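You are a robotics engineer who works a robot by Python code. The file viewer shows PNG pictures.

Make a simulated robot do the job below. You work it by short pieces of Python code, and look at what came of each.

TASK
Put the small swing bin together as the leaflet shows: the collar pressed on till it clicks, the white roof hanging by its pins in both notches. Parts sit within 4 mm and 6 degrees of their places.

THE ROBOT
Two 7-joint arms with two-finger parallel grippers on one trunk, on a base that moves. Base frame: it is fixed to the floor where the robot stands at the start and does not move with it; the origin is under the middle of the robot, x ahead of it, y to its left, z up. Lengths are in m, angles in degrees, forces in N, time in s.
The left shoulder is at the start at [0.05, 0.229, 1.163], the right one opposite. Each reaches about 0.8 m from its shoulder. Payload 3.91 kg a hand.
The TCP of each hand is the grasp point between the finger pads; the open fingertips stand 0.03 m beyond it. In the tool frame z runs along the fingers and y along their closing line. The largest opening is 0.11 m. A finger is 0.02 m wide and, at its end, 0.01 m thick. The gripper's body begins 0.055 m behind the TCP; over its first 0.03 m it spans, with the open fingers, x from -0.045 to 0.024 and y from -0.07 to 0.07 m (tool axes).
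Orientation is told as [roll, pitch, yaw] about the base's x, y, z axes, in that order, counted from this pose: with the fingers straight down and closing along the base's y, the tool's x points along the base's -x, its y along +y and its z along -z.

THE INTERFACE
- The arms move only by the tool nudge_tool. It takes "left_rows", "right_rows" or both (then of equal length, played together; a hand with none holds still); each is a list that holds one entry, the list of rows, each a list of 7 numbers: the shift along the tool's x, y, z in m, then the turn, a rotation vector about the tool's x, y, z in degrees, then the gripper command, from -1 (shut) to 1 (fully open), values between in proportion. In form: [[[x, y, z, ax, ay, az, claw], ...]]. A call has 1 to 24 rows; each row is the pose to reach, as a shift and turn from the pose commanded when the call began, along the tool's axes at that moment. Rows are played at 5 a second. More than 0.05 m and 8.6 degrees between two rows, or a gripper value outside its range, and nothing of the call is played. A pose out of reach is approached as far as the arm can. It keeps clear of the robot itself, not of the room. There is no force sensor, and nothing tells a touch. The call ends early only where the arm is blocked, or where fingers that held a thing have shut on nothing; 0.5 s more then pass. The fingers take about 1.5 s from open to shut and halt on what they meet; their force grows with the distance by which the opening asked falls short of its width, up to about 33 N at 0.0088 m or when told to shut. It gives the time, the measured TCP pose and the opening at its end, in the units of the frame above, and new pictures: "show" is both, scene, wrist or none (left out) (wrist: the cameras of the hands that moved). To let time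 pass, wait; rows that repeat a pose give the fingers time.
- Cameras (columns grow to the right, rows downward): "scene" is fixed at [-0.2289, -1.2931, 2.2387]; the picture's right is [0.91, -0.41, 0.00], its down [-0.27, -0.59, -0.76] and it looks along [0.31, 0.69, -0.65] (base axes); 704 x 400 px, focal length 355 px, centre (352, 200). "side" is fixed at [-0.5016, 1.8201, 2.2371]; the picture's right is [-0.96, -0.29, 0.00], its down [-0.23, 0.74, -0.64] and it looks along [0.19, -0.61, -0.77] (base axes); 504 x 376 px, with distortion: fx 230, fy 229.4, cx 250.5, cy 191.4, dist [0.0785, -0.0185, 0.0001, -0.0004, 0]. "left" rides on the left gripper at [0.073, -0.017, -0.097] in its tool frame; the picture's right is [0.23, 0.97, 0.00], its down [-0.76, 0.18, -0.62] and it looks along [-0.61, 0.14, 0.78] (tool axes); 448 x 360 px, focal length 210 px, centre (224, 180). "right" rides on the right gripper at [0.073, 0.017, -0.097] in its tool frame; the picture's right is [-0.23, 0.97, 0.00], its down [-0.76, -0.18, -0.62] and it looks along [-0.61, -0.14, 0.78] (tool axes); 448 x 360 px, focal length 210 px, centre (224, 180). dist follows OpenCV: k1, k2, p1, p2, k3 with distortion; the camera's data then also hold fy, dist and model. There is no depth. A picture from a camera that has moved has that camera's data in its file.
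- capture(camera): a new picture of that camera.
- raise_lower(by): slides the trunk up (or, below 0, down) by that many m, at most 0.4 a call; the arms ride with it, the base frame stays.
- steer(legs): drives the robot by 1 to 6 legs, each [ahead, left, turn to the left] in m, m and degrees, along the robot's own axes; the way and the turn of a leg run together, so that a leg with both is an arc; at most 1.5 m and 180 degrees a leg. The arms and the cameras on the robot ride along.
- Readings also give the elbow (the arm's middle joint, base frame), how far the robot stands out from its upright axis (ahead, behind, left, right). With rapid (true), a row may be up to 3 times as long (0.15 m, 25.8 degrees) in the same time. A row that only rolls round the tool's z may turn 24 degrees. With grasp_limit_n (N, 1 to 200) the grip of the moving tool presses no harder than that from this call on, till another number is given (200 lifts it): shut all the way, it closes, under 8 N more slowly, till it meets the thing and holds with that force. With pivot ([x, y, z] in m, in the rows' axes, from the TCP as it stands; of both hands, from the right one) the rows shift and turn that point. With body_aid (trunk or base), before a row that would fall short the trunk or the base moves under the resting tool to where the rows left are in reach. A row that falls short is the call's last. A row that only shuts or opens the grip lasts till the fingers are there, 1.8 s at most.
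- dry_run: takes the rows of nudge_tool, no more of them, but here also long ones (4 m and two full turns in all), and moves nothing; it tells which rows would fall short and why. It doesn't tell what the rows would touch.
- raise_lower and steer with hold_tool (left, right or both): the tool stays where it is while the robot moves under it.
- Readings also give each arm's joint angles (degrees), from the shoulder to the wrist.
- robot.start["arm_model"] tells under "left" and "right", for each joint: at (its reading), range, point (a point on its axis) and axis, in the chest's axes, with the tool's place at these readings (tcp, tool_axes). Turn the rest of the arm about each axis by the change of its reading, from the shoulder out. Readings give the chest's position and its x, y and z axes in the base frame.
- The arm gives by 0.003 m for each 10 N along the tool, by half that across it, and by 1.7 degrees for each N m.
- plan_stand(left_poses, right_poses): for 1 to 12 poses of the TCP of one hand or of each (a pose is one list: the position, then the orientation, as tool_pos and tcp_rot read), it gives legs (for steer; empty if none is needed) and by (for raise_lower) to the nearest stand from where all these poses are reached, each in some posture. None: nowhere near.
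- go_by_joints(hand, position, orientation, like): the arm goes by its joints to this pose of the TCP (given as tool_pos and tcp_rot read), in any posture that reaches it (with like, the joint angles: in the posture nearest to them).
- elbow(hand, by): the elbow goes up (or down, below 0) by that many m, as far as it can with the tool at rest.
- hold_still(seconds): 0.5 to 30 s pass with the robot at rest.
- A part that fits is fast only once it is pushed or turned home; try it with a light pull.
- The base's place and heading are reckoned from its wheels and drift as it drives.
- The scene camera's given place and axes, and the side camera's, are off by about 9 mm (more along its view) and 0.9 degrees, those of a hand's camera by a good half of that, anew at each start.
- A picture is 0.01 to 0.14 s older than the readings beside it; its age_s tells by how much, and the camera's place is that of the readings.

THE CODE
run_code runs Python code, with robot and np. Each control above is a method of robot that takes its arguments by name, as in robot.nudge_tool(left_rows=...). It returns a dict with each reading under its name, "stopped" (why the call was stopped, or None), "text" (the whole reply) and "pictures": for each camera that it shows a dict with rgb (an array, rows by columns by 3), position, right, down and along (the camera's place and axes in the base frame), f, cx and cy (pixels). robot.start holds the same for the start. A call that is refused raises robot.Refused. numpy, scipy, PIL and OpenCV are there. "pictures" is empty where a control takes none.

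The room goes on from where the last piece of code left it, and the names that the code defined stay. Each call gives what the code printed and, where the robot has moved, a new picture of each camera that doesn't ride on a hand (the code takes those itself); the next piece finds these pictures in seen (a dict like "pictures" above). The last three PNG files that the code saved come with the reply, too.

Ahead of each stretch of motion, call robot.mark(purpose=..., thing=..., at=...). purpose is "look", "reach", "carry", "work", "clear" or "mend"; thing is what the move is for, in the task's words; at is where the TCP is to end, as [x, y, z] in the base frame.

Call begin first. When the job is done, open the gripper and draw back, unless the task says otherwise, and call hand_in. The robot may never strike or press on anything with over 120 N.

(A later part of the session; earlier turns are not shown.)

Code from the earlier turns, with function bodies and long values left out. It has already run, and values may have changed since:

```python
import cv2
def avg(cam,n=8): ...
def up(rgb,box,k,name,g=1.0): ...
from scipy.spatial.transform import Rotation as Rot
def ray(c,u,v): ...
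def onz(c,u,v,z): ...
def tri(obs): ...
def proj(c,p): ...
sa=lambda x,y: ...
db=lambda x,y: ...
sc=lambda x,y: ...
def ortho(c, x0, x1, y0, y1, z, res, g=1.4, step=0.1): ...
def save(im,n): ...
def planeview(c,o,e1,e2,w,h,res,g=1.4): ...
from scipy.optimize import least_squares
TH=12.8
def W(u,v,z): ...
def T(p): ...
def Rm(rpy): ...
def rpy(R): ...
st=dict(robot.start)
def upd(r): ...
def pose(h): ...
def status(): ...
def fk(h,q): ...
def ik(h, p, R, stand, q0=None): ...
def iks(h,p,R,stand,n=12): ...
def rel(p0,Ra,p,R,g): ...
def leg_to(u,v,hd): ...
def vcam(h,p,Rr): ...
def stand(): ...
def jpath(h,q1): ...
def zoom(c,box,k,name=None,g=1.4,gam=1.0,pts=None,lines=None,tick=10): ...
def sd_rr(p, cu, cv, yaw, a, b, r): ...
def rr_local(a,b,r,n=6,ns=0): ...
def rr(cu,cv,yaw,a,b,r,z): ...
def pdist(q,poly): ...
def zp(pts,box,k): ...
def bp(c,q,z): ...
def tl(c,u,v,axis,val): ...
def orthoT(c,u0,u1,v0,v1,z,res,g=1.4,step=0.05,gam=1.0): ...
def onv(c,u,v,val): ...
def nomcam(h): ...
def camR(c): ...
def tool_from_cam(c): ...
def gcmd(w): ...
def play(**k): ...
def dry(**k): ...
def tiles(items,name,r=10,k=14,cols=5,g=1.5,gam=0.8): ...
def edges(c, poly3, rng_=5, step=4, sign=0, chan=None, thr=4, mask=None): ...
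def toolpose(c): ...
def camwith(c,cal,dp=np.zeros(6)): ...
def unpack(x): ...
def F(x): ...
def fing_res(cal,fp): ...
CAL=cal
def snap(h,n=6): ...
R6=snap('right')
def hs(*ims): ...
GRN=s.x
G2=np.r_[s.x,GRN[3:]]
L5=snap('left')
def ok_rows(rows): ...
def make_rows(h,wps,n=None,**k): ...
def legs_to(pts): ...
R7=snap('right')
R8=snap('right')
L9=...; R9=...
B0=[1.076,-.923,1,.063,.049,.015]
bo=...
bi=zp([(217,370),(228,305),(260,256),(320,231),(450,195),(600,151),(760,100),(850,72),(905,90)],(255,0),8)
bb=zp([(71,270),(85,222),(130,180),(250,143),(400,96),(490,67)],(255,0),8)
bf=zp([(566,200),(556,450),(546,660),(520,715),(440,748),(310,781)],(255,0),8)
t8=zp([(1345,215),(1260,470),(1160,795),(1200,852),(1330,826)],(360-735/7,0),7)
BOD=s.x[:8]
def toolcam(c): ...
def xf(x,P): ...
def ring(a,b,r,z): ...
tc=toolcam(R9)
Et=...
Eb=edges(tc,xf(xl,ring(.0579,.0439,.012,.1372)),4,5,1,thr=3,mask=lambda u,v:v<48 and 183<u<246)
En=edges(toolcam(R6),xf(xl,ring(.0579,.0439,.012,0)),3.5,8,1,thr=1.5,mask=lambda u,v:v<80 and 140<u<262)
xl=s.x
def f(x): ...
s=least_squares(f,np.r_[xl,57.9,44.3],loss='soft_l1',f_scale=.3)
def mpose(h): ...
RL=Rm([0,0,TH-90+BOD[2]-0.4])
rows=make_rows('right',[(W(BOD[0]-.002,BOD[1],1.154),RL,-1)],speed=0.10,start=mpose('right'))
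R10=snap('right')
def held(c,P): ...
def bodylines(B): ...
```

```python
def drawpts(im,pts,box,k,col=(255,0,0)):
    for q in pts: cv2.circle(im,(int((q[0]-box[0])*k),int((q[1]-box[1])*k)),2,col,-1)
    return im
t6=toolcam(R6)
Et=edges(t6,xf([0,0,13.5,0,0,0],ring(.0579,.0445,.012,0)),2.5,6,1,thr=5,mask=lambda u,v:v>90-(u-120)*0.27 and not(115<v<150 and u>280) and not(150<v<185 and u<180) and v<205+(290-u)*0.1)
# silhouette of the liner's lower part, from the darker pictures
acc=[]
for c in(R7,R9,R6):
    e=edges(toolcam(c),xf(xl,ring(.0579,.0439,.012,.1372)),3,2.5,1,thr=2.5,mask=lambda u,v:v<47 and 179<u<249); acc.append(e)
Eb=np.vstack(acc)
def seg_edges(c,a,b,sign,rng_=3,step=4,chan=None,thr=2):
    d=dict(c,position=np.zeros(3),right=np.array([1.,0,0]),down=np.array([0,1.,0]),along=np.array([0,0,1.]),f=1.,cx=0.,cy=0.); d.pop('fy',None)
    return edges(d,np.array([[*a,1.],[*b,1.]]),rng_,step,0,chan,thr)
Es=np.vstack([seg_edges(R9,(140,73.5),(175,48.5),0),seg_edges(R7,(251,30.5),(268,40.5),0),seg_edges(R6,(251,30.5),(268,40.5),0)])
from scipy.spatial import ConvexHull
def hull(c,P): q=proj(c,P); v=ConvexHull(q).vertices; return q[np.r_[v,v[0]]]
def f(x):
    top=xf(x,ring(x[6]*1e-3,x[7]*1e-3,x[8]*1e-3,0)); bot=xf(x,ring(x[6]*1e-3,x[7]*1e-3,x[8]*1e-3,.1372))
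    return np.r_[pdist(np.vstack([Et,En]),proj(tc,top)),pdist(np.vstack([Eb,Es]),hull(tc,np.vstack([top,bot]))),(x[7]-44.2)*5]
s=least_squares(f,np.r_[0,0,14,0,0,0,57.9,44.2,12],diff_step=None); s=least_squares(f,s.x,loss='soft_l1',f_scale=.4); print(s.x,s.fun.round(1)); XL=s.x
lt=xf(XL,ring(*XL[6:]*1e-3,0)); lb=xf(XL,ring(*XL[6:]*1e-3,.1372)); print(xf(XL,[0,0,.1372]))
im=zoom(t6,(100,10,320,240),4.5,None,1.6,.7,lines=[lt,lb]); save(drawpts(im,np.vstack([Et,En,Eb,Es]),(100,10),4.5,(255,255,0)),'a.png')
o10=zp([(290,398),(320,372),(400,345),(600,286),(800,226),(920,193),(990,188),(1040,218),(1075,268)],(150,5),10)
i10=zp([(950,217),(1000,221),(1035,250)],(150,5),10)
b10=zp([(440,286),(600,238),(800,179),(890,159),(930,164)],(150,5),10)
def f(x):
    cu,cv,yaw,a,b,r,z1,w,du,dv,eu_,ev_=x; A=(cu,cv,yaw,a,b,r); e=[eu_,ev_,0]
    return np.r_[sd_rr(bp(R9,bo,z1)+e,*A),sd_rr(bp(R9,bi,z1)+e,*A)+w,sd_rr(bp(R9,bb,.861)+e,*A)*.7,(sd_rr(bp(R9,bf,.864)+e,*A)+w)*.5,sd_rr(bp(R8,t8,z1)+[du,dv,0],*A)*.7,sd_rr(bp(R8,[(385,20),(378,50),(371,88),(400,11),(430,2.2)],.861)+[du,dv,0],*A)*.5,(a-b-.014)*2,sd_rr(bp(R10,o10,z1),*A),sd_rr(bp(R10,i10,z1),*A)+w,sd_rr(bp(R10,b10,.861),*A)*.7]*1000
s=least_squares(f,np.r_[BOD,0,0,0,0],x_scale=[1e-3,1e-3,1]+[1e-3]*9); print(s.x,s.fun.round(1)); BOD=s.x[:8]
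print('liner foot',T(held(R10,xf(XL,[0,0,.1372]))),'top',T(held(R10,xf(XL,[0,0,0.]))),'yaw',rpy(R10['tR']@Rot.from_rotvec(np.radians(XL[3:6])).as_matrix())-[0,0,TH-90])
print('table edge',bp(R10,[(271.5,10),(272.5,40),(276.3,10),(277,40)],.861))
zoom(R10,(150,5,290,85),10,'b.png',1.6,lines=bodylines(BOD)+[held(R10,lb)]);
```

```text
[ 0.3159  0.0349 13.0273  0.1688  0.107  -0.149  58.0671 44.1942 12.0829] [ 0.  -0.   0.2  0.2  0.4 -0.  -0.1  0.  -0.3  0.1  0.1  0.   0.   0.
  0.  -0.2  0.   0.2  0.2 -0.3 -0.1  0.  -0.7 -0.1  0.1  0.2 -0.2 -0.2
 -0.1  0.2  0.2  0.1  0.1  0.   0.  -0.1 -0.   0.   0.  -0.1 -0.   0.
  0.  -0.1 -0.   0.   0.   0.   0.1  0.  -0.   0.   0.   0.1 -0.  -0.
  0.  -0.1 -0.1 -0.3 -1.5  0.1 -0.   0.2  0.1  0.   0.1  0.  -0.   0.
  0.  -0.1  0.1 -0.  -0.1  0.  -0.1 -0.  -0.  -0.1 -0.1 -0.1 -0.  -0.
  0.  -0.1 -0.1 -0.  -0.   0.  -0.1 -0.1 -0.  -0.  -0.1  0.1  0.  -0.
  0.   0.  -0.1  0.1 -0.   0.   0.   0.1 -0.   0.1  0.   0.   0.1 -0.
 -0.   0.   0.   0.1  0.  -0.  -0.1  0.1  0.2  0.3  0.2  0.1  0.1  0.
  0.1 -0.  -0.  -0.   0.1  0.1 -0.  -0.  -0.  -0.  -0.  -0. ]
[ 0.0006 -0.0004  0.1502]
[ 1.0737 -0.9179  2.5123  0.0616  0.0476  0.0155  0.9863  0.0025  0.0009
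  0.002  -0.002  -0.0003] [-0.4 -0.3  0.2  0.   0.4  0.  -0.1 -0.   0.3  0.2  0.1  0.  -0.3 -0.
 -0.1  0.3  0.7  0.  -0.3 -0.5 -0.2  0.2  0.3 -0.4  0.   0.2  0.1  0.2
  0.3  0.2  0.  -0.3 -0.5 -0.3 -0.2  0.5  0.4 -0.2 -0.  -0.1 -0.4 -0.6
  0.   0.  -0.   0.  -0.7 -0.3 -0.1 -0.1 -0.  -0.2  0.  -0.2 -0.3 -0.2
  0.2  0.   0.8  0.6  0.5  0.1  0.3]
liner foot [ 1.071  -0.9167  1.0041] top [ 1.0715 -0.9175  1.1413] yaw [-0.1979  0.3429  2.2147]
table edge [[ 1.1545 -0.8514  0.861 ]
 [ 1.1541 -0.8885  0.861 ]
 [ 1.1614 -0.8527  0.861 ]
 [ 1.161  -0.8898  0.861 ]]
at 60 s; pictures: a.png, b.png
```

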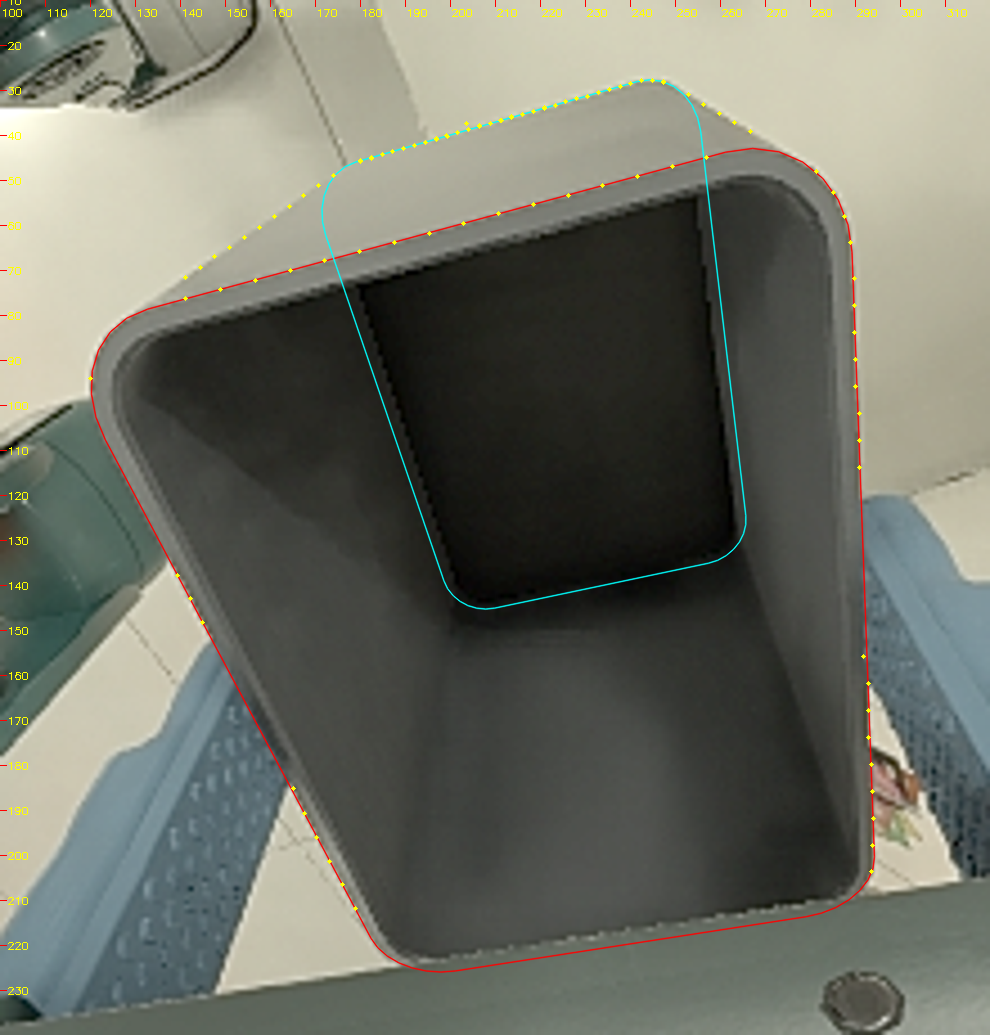

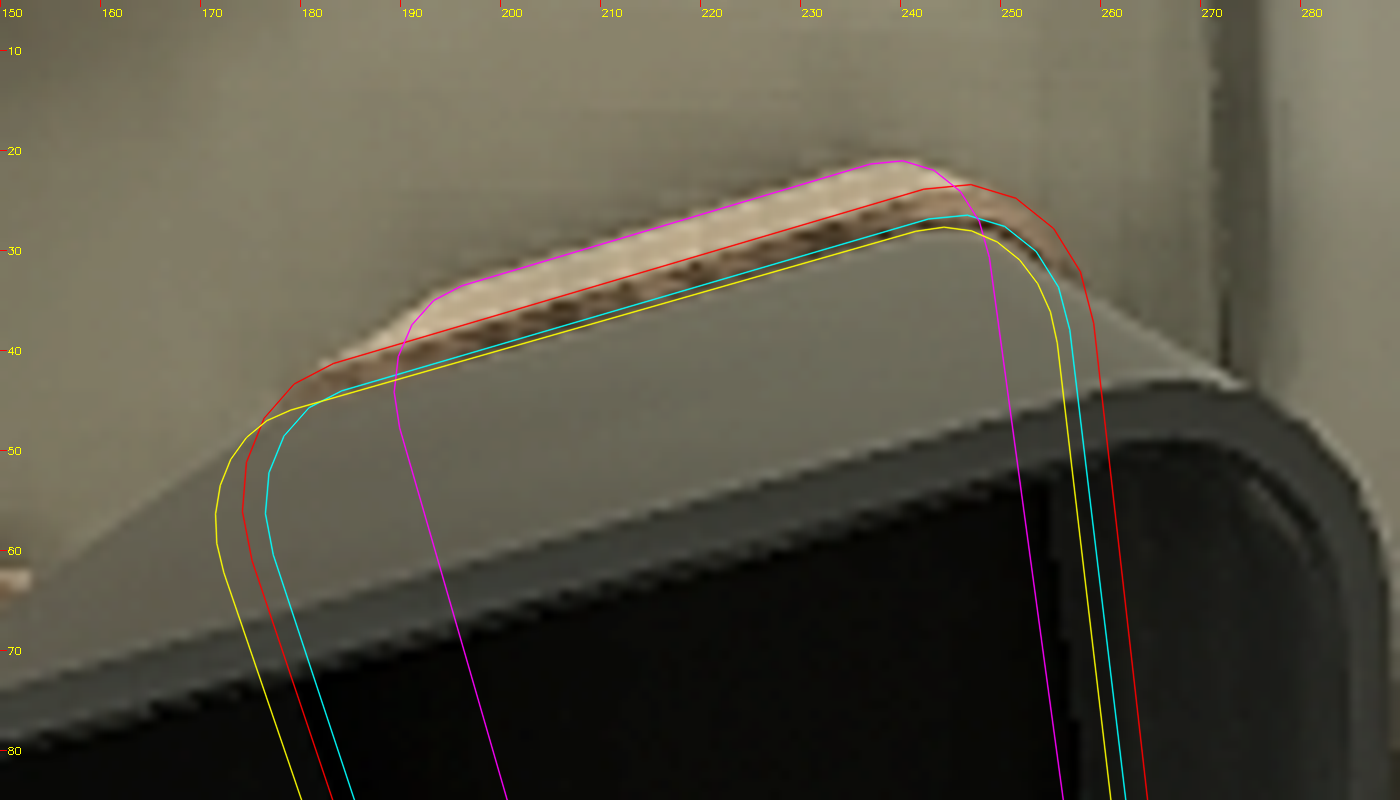

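```python
def relmove(h,d,rot=(0,0,0),g=None,n=None,speed=0.06,via=None):
    # d: shift in table axes (u,v,z); rot: rotation vector in table axes, degrees
    p0,Ra=mpose(h); Rn=Rot.from_rotvec(np.radians(W(*rot))).as_matrix()@Ra
    w=[(p0+W(*v),Rn,None) for v in (via or [])]+[(p0+W(*d),Rn,g)]
    return make_rows(h,w,n=n,speed=speed,start=(p0,Ra))
play(right=relmove('right',(.0024,-.0007,-.014),(-0.2,-0.1,0.3),n=3)); status()
R11=snap('right')
def rep(c): print('liner foot',T(held(c,xf(XL,[0,0,.1372]))),'top',T(held(c,xf(XL,[0,0,0.]))),'yaw',rpy(c['tR']@Rot.from_rotvec(np.radians(XL[3:6])).as_matrix())-[0,0,TH-90])
rep(R11)
zoom(R11,(150,5,290,85),10,'a.png',1.6,lines=bodylines(BOD)+[held(R11,lb)]);
zoom(R11,(150,5,290,85),10,'b.png',1.6);
```

```text
["right joints allow a turn about the tool's z of: [240.0, -100.0]"]
t 61.0 stopped None base [0.5287, -0.6422, 32.8] [ 0.3733 -0.7434] chest [0.5312, -0.6418, 1.2736] out [0.661, 0.295, 0.564, 0.474]
left uvz [ 0.7241 -0.4351  1.2197] [-0.2, 39.9, 172.6] w 0.0147 q [110.0, 65.8, -92.8, 127.7, -90.6, 60.6, 26.0] elb [ 0.3776 -0.2058  1.3222]
right uvz [ 1.0757 -0.9178  1.1413] [-0.1, 0.1, -74.9] w 0.087 q [100.5, 39.4, -101.4, 45.0, -80.7, 92.4, -67.2] elb [ 0.7944 -1.0245  1.3117]
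liner foot [ 1.0756 -0.9176  0.9898] top [ 1.0762 -0.9182  1.127 ] yaw [-0.2505  0.2539  2.307 ]
at 61 s; pictures: scene, side, a.png, b.png
```

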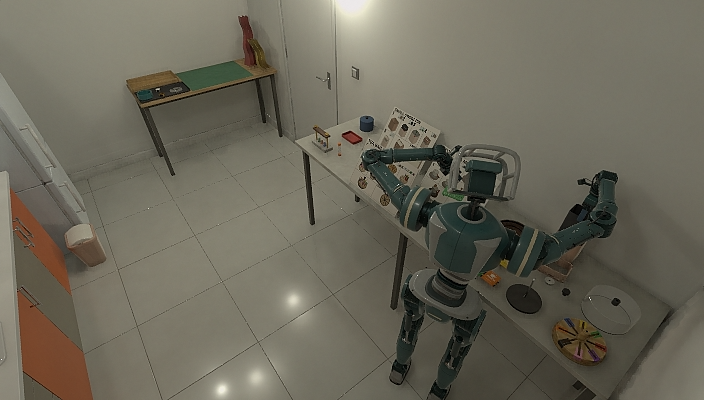

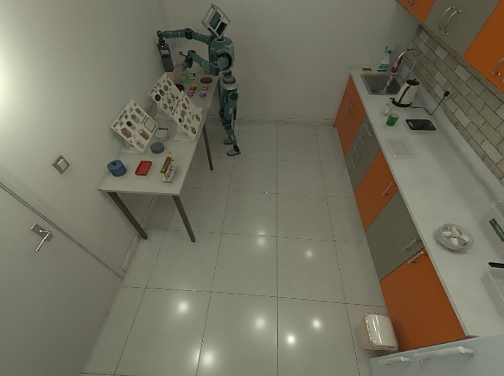

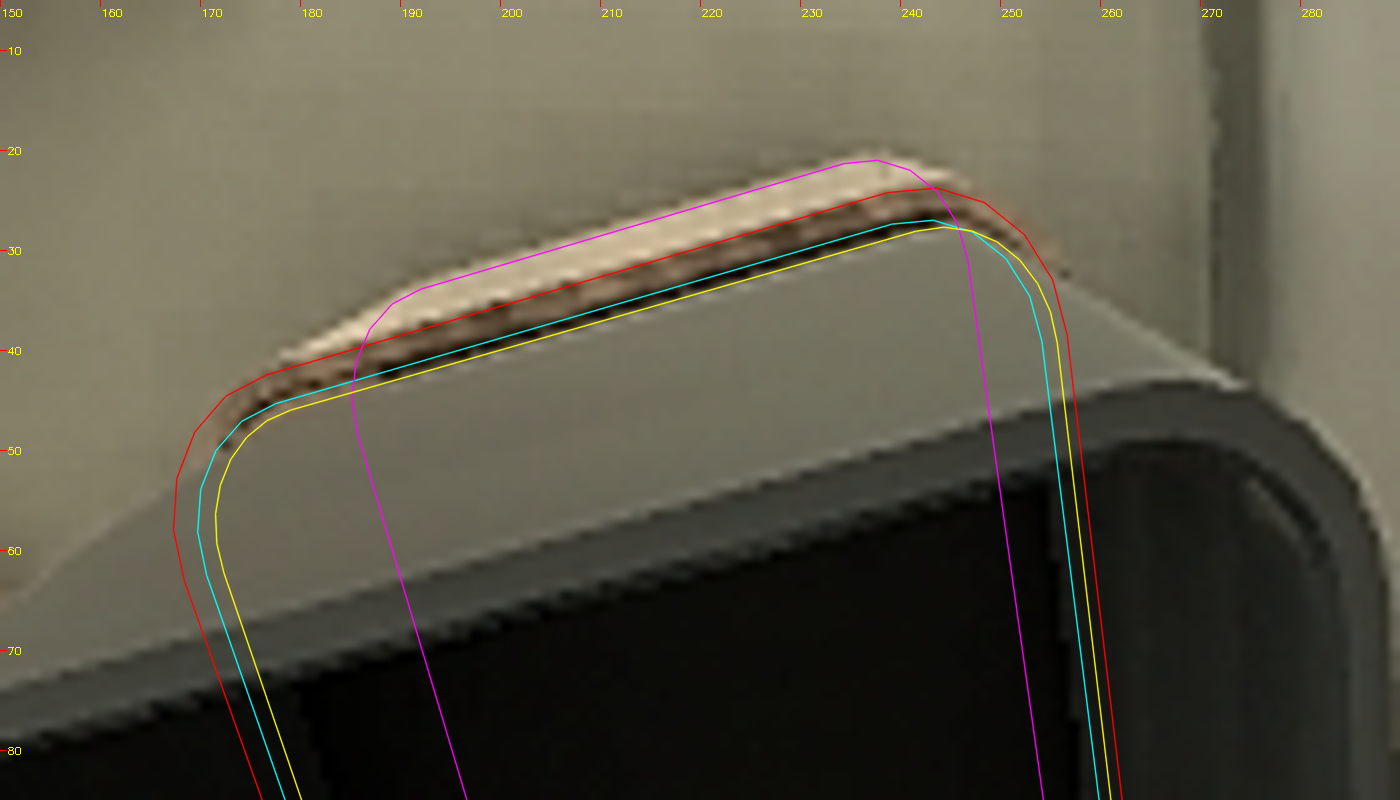

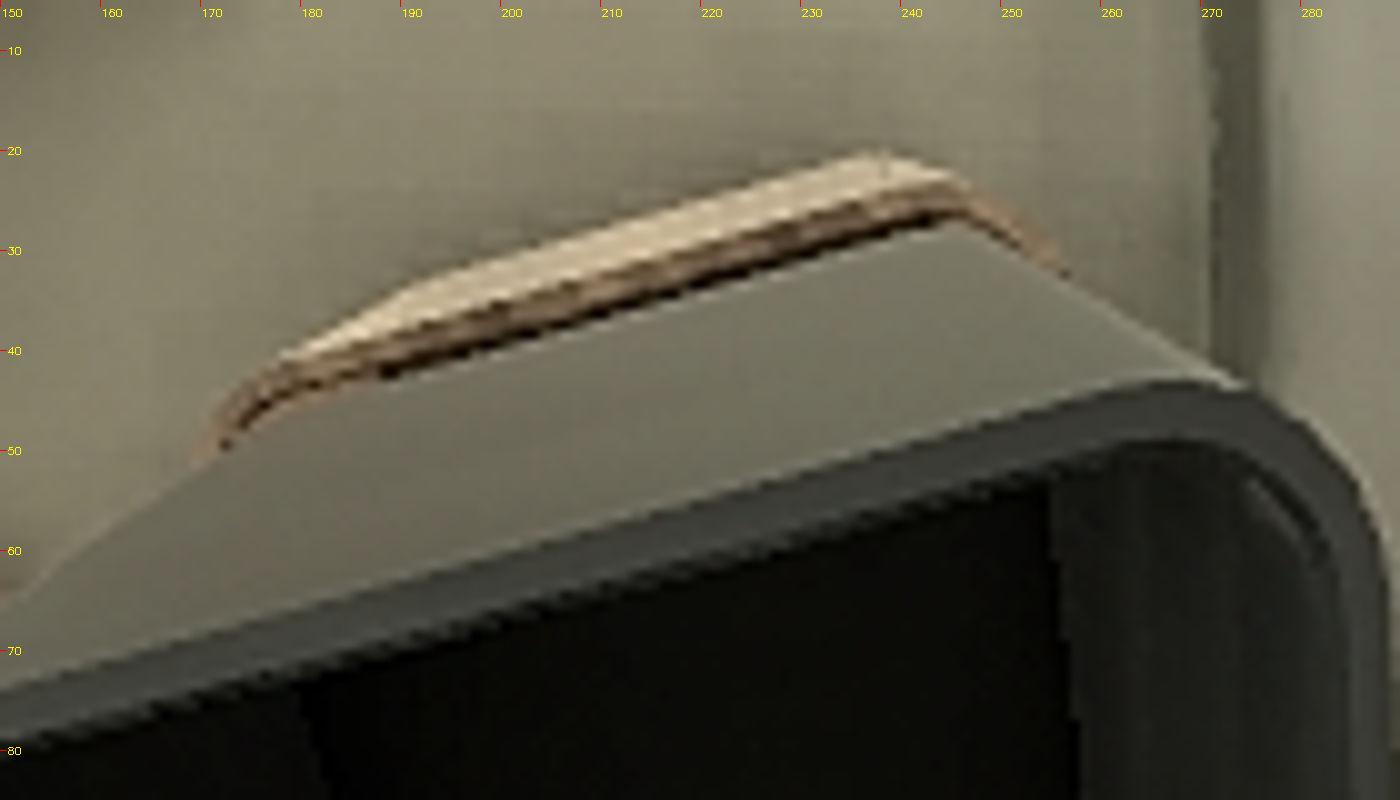

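```python
play(right=relmove('right',(-.0007,0,-.018),n=4,via=[(-.0007,0,-.002)]))
R12=snap('right',3); rep(R12)
def slip(c):
    e=edges(toolcam(c),xf(XL,ring(XL[6]*1e-3-.0024,XL[7]*1e-3-.0024,.0097,0)),6,8,1,thr=2,mask=lambda u,v:v<85 and 145<u<255); return np.median(pdist(e,proj(tc,xf(XL,ring(XL[6]*1e-3-.0024,XL[7]*1e-3-.0024,.0097,0)))))
print(slip(R11),slip(R12),R12['tp'][2]-R11['tp'][2])
zoom(R12,(100,5,320,125),6,'a.png',1.6);
if abs(slip(R12)-slip(R11))<0.5 and R12['tp'][2]-R11['tp'][2]<-0.0155:
    play(right=relmove('right',(-.0004,.0004,1.0185-(R11['tp'][2]-.018)),speed=0.07)); status()
    R13=snap('right'); rep(R13); print(slip(R13))
    zoom(R13,(0,0,448,280),3,'b.png',1.6,tick=20,lines=bodylines(BOD));
```

```text
["right joints allow a turn about the tool's z of: [240.0, -100.0]"]
liner foot [ 1.0732 -0.917   0.9714] top [ 1.0737 -0.9177  1.1086] yaw [-0.2075  0.3021  2.2102]
0.3750000000000005 0.3750000000000005 -0.018487147796348635
["right joints allow a turn about the tool's z of: [240.0, -100.0]"]
t 64.5 stopped None base [0.5287, -0.6422, 32.8] [ 0.3733 -0.7434] chest [0.5311, -0.642, 1.2736] out [0.659, 0.295, 0.564, 0.475]
left uvz [ 0.724  -0.4353  1.2197] [-0.2, 39.9, 172.6] w 0.0147 q [110.0, 65.8, -92.7, 127.7, -90.6, 60.6, 25.9] elb [ 0.3774 -0.2065  1.3197]
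right uvz [ 1.0746 -0.9174  1.0181] [0.0, 0.1, -75.0] w 0.087 q [87.9, 39.7, -101.6, 45.6, -81.9, 79.6, -66.8] elb [ 0.7979 -1.0274  1.2614]
liner foot [ 1.0735 -0.9171  0.8678] top [ 1.0738 -0.9174  1.005 ] yaw [-0.1155  0.152   2.1824]
0.3750000000000005
at 65 s; pictures: scene, side, a.png, b.png
```

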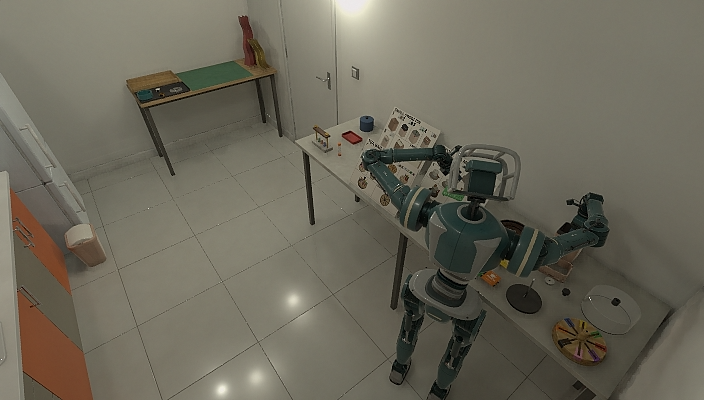

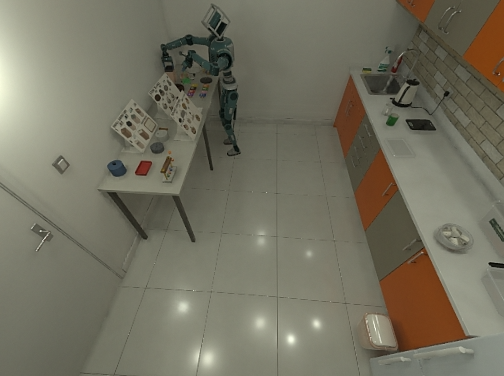

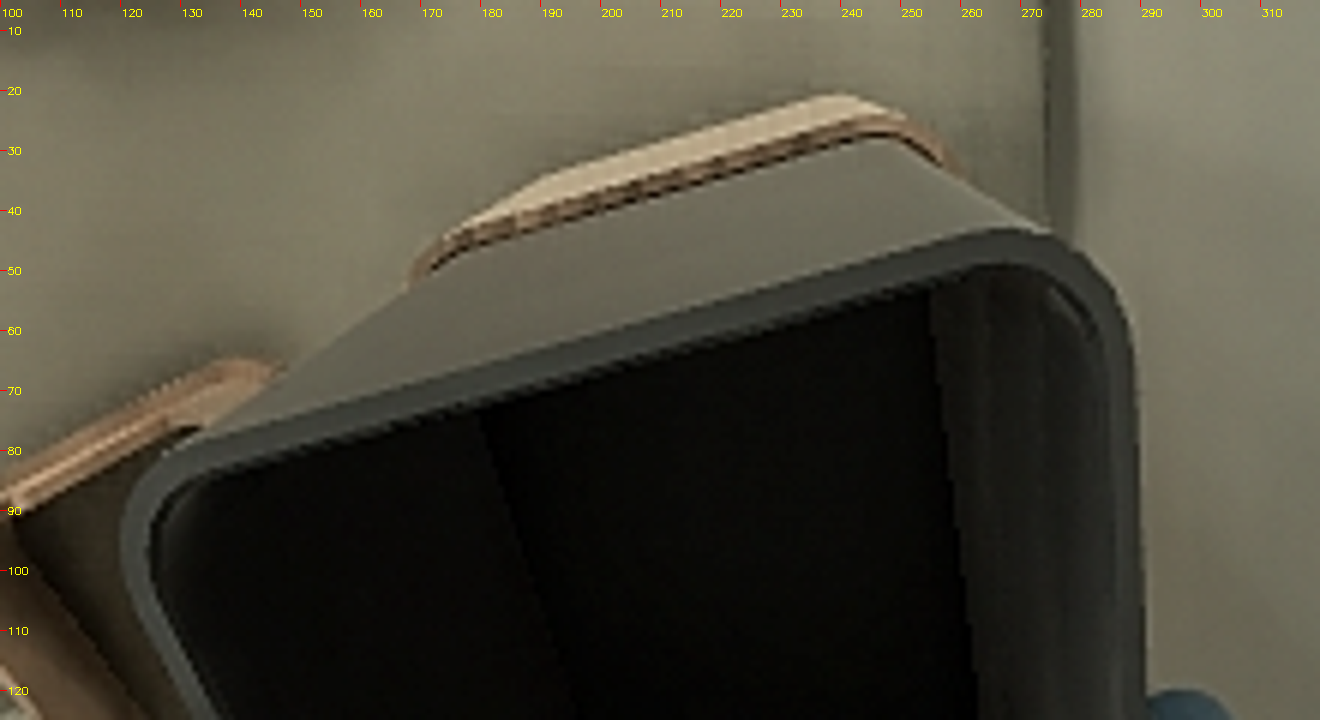

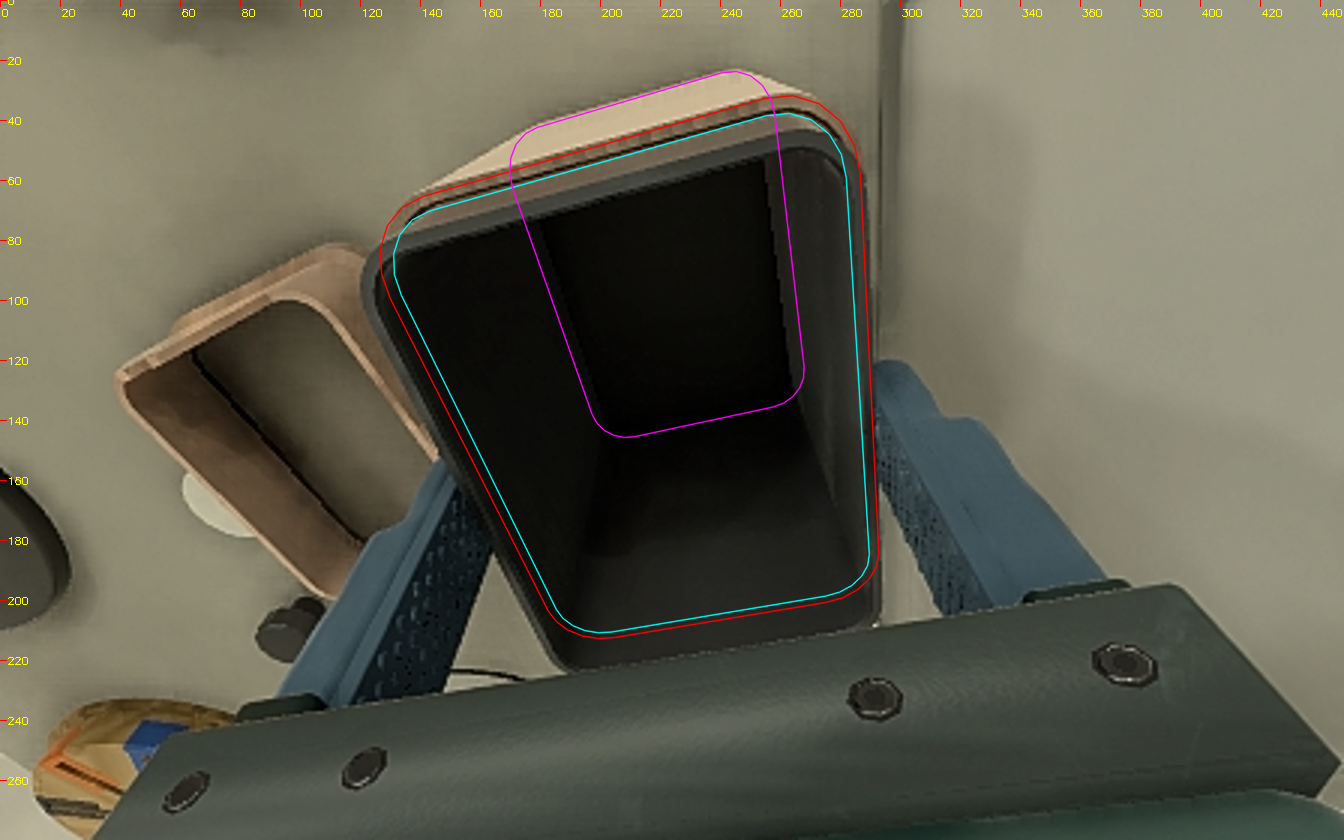

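```python
robot.mark(purpose='clear',thing='dark liner',at=W(.765,-.705,1.16).tolist())
play(right=[[0,0,0,0,0,0,gcmd(0.100)]])
R14=snap('right',3)
p0,Ra=mpose('right')
rows=make_rows('right',[(p0+[0,0,.055],Ra,gcmd(.1)),(W(.765,-.705,1.16),Rm([0,0,TH-80]),1)],speed=0.16,start=(p0,Ra))
play(right=rows); status()
save(hs(zoom(R13,(100,5,320,240),3.3,None,1.6,tick=20),zoom(R14,(100,5,320,240),3.3,None,1.6,tick=20)),'a.png')
e=edges(R14,rr(1.0738,-.9174,2.3,.058,.0442,.012,1.001),3,6,1,thr=4,mask=lambda u,v:v<212)
s=least_squares(lambda x:sd_rr(bp(R14,e,x[3]),*x[:3],.058,.0442,.012)*1000,[1.0738,-.9174,2.3,1.001],x_scale=[1e-3,1e-3,1,1e-3],loss='soft_l1',f_scale=.3); print(s.x,s.fun.round(1))
sd=(.388,-.81,TH-8,1.274); Rb_=Rm([0,40,TH-38.5+180])
for z in(1.145,.982): print(ik('left',W(1.074,-.918,z)-0.017*Rb_[:,2],Rb_,sd,st['left_joint angles']))
```

```text
["right joints allow a turn about the tool's z of: [240.0, -100.0]"]
["right joints allow a turn about the tool's z of: [200.0, -170.0]"]
t 69.4 stopped None base [0.5287, -0.6422, 32.8] [ 0.3733 -0.7434] chest [0.5302, -0.6427, 1.2742] out [0.465, 0.295, 0.564, 0.448]
left uvz [ 0.7239 -0.4353  1.2197] [-0.2, 39.9, 172.6] w 0.0147 q [109.9, 65.9, -92.8, 127.8, -90.8, 60.5, 26.0] elb [ 0.378  -0.2058  1.3266]
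right uvz [ 0.7644 -0.7052  1.1609] [0.1, -0.2, -67.2] w 0.1092 q [109.3, 34.4, -97.0, 114.8, -73.9, 87.3, -1.0] elb [ 0.7927 -1.0035  1.3608]
[ 1.0743 -0.9173  1.7278  1.0005] [ 0.1 -0.6 -0.4  0.3 -0.2  0.   0.1  0.2  0.2  0.2  0.1  0.1  0.1  0.1
  0.   0.   0.  -0.  -0.1 -0.  -0.1 -0.1 -0.2 -0.1 -0.2 -0.2 -0.2 -0.3
 -0.1  0.5  1.1 -0.6 -0.4 -0.2 -0.1 -0.1 -0.1 -0.2 -0.2 -0.2 -0.3  1.9
 -0.2 -0.3 -0.4 -0.3  1.4  1.6  1.8  1.7  1.7  1.6  1.5  1.5 -1.5 -1.4
 -1.7  1.8  1.1  0.   0.2 -0.1  0.4  0.5  0.6  0.   0.3 -0.3 -0.2 -0.1
 -0.5 -0.  -0.2 -0.2 -0.2  0.1  0.1  0.2  0.2 -0.1  0.   0.1]
(array([ 96.,   9., -96.,  56., -95.,  51.,  20.]), 0.0, 0.558, array([ 0.7782, -0.6035,  1.3048]))
(array([  80.,    6., -101.,   48., -103.,   36.,   21.]), 0.0, 0.573, array([ 0.7734, -0.6214,  1.2188]))
at 69 s; pictures: scene, side, a.png
```

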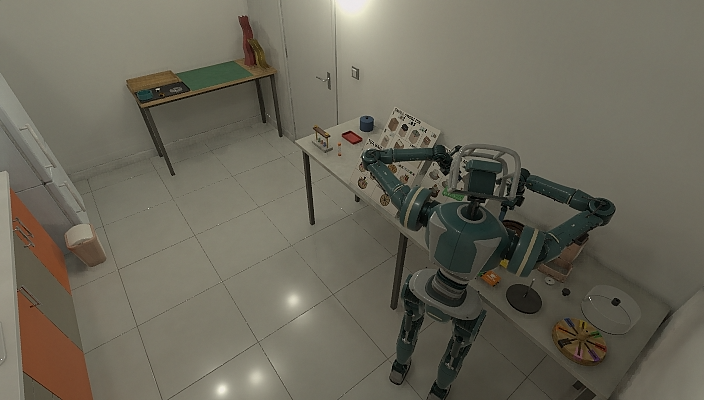

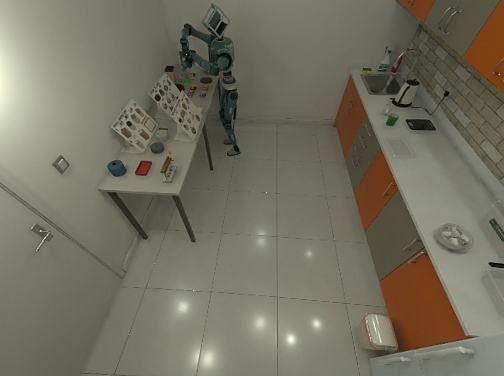

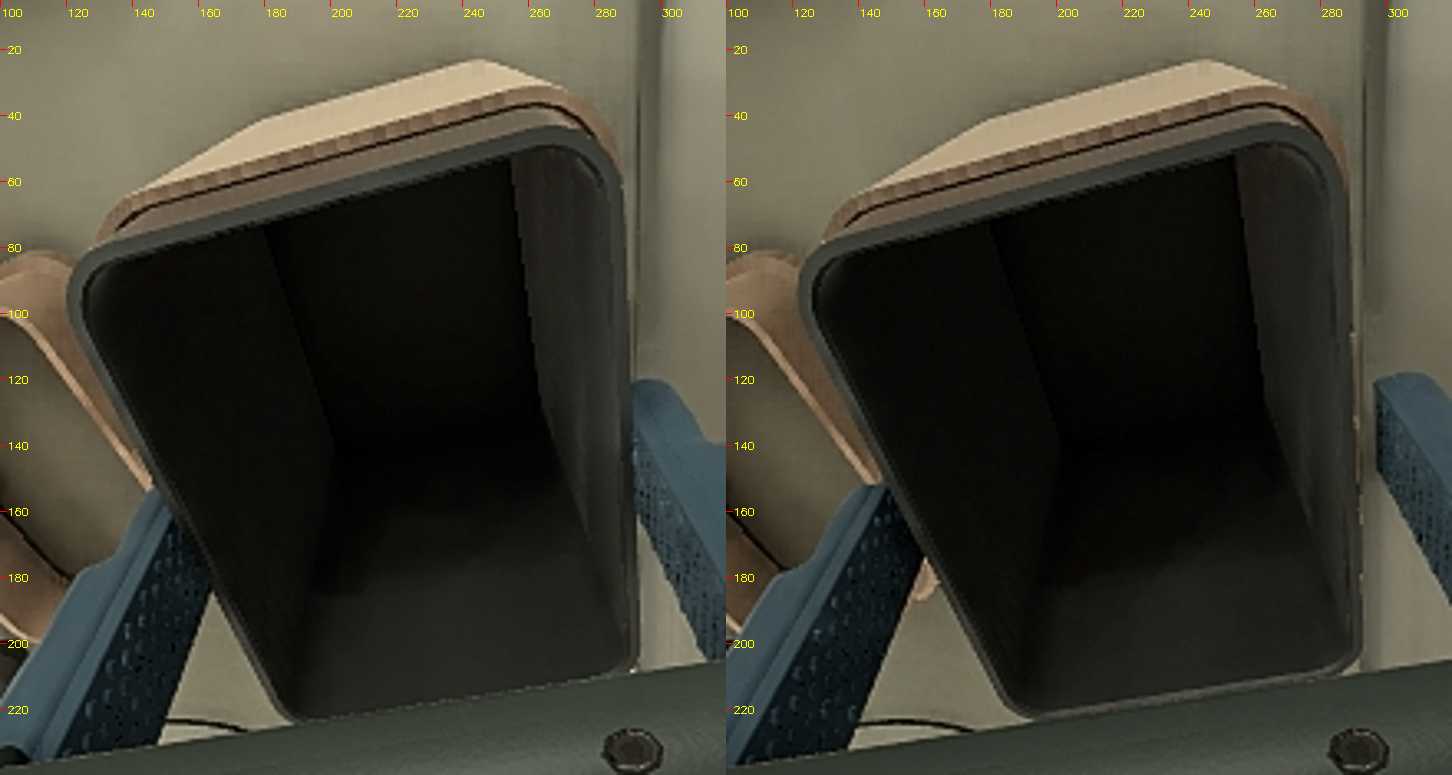

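```python
robot.mark(purpose='carry',thing='green drain insert',at=(W(1.074,-.918,.983)-0.017*Rb_[:,2]).tolist())
upd(robot.steer(legs=legs_to([sd[:3]]))); status()
# pose of the insert in the left tool frame
L10=snap('left'); tl_=toolcam(L10)
Rg0=L5['tR'].T@Rot.from_euler('z',TH+G2[2]+90,degrees=True).as_matrix(); pk0=L5['tR'].T@(W(G2[0],G2[1],.977)-L5['tp'])
def gm(x,P): return (Rot.from_rotvec(np.radians(x[3:6])).apply(P))@Rg0.T+pk0+np.array(x[:3])*1e-3
plate=ring(*GRN[3:],-.105); knob=ring(.0078,.0078,.0078,.009)
def fitg(c):
    t=toolcam(c); e=edges(t,gm(np.zeros(6),plate),3,3,1,chan=[0,-1,1],thr=3,mask=lambda u,v:(u<192 and v<190 and u<172+(190-v)*2) or (217<u<245 and v<136))
    s=least_squares(lambda x:np.r_[pdist(e,proj(t,gm(x,plate))),x[:2]*2,x[2]*.5],np.zeros(6)+.01,loss='soft_l1',f_scale=.3); print(s.x,len(e),s.fun.std()); return s.x
xg=fitg(L10); fitg(L5)
if not st['stopped']:
    Rgt=Rg0@Rot.from_rotvec(np.radians(xg[3:])).as_matrix()
    RI=Rot.from_euler('z',TH+2.2+90,degrees=True).as_matrix()@Rgt.T; print(rpy(RI))
    pI=W(1.074,-.9175,1.136)-RI@gm(xg,np.zeros(3))
    rows=make_rows('left',[(pI,RI,-1)],speed=0.15,start=mpose('left'))
    dry(left=np.vstack([rows,rel(*pose('left'),pI-[0,0,.155],RI,-1)]))
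    assert abs(rpy(RI)[2]-154)<6
    play(left=rows); status()
    L11=snap('left'); R15=snap('right')
    zoom(L11,(120,90,300,240),7,'a.png',1.6,lines=[held(L11,gm(xg,plate)),rr(1.074,-.9175,2.2,.058,.0442,.012,1.002)]); zoom(R15,(0,0,448,280),3,'b.png',1.6,tick=20);
```

```text
t 71.5 stopped None base [0.5584, -0.7047, 4.9] [ 0.3884 -0.8109] chest [0.5601, -0.7039, 1.2751] out [0.465, 0.295, 0.564, 0.448]
left uvz [ 0.8416 -0.7003  1.2198] [-0.1, 39.9, 144.5] w 0.0147 q [109.9, 65.9, -92.8, 127.8, -90.8, 60.5, 26.0] elb [ 0.6452 -0.3361  1.3241]
right uvz [ 0.7508 -0.9588  1.1598] [0.0, -0.1, -95.2] w 0.1092 q [109.3, 34.4, -97.0, 114.8, -73.9, 87.3, -1.0] elb [ 0.6377 -1.2364  1.3585]
[ 0.0133  0.0042 -1.004  -0.1407  0.11   -0.9259] 37 0.14380230504043023
[ 0.0122 -0.0013 -0.928  -0.007   0.2745 -0.9902] 37 0.15270345439362518
[ -0.1461  39.6159 154.8763]
every row is in reach
["left joints allow a turn about the tool's z of: [190.0, -150.0]"]
t 74.4 stopped None base [0.5584, -0.7048, 4.9] [ 0.3884 -0.811 ] chest [0.5601, -0.7037, 1.2747] out [0.715, 0.295, 0.324, 0.448]
left uvz [ 1.0655 -0.9118  1.1484] [-0.4, 39.7, 154.7] w 0.0147 q [94.8, 9.0, -95.2, 56.1, -97.6, 51.4, 22.0] elb [ 0.7805 -0.6023  1.2979]
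right uvz [ 0.7509 -0.9587  1.1599] [0.0, -0.1, -95.2] w 0.1092 q [109.3, 34.4, -96.9, 114.8, -73.9, 87.3, -1.0] elb [ 0.6363 -1.2372  1.3578]
at 74 s; pictures: scene, side, a.png, b.png
```

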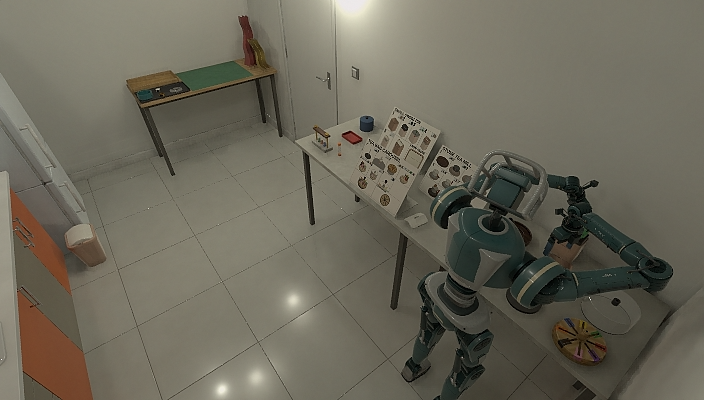

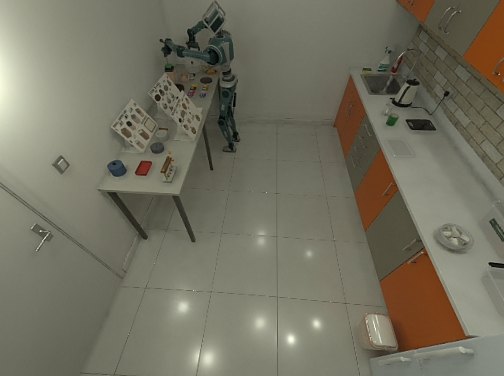

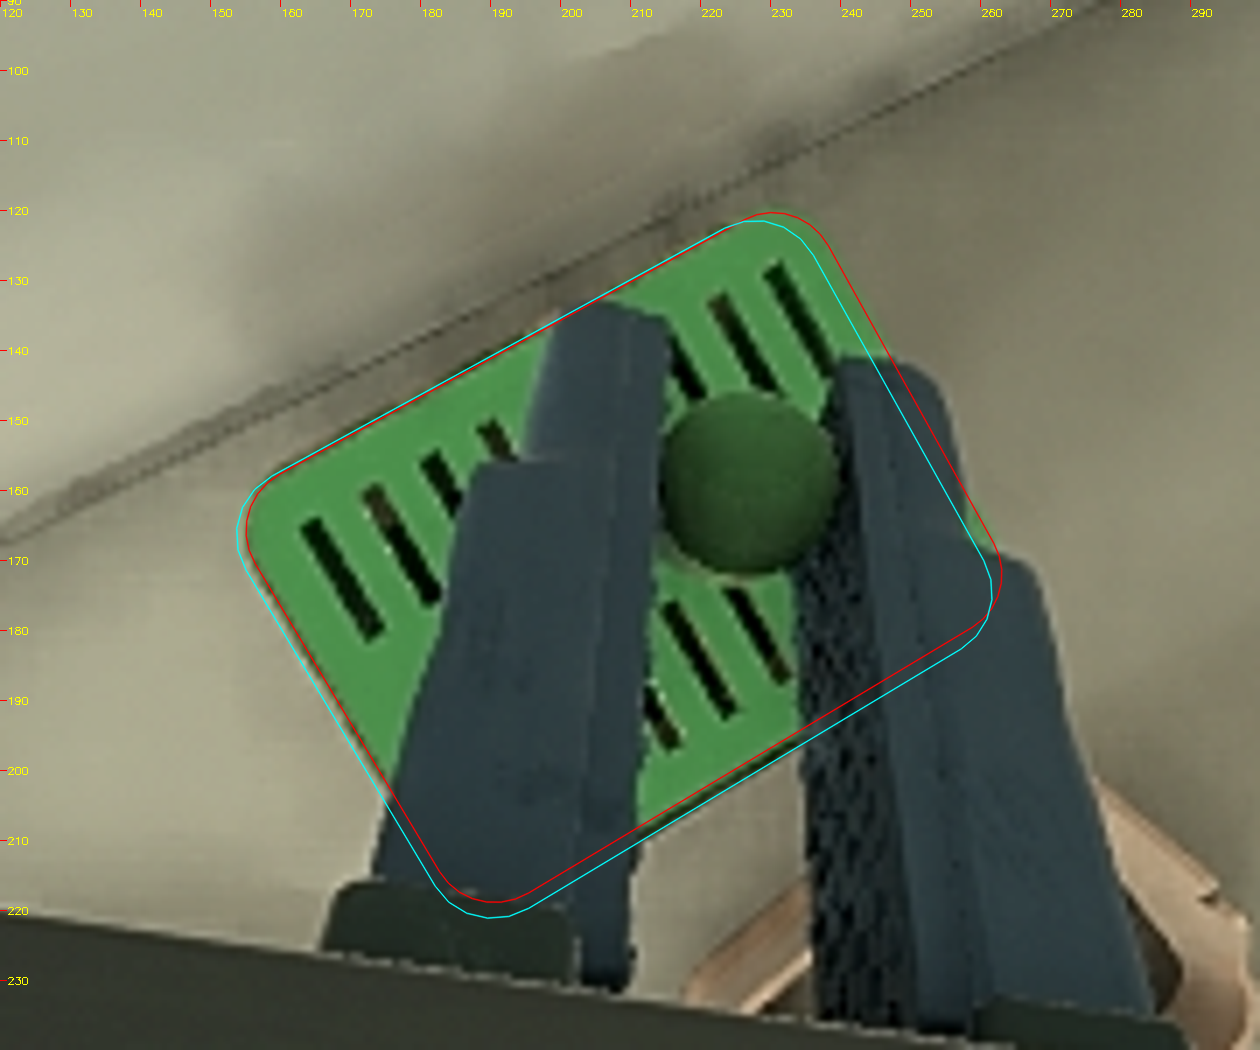

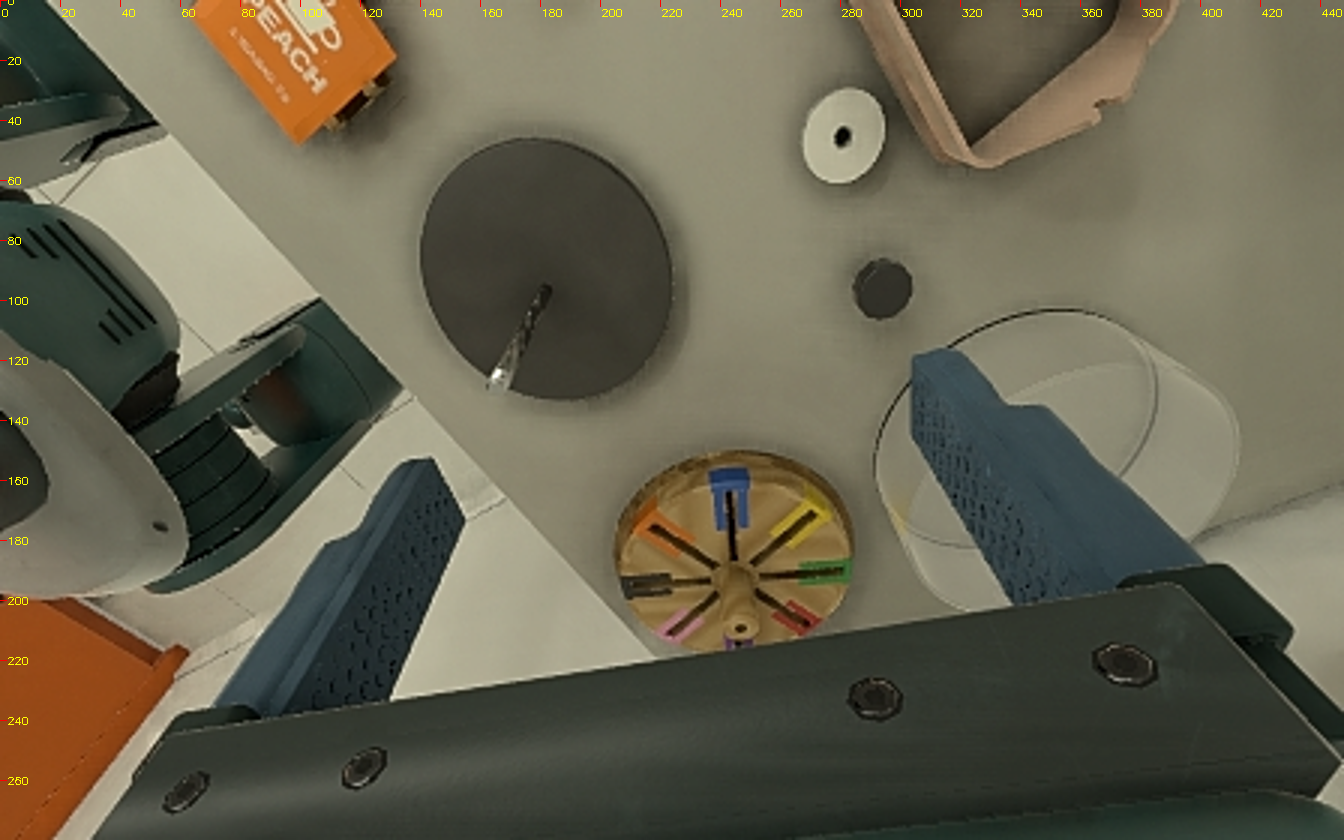

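```python
print('plate',T(held(L11,gm(xg,np.array([0,0,-.105])))),'knob',T(held(L11,gm(xg,np.zeros(3)))),'cam',T(L11['position']))
zoom(L11,(140,110,275,225),10,'a.png',2.0);
def ortho_ov(c,u0,u1,v0,v1,z,res,lines,g=1.8,step=.01,gam=1):
    im=orthoT(c,u0,u1,v0,v1,z,res,g,step,gam); cols=[(255,0,0),(0,255,255),(255,0,255),(0,0,255)]
    for i,l in enumerate(lines):
        q=bp(c,proj(c,l),z); q=np.c_[(v1-q[:,1])/res,(u1-q[:,0])/res]; cv2.polylines(im,[(q*16).astype(np.int32)],False,cols[i%4],1,cv2.LINE_AA,4)
    return im
save(ortho_ov(L11,1.01,1.14,-.995,-.84,1.002,.00012,[rr(1.074,-.9175,2.2,.058,.0442,.012,1.002),rr(1.074,-.9175,2.4,*BOD[3:7])],step=.05),'b.png')
print('washer',bp(R10,[(117.3,128.7)],.868),bp(R15,[(281,45.5)],.868))
zoom(L11,(0,0,448,280),3,'c.png',1.6,tick=20);
```

```text
plate [ 1.0748 -0.9175  1.0304] knob [ 1.0745 -0.9176  1.1354] cam [ 1.0724 -0.8962  1.2664]
washer [[ 0.8452 -0.9767  0.868 ]] [[ 0.8453 -0.9753  0.868 ]]
at 74 s; pictures: a.png, b.png, c.png
```

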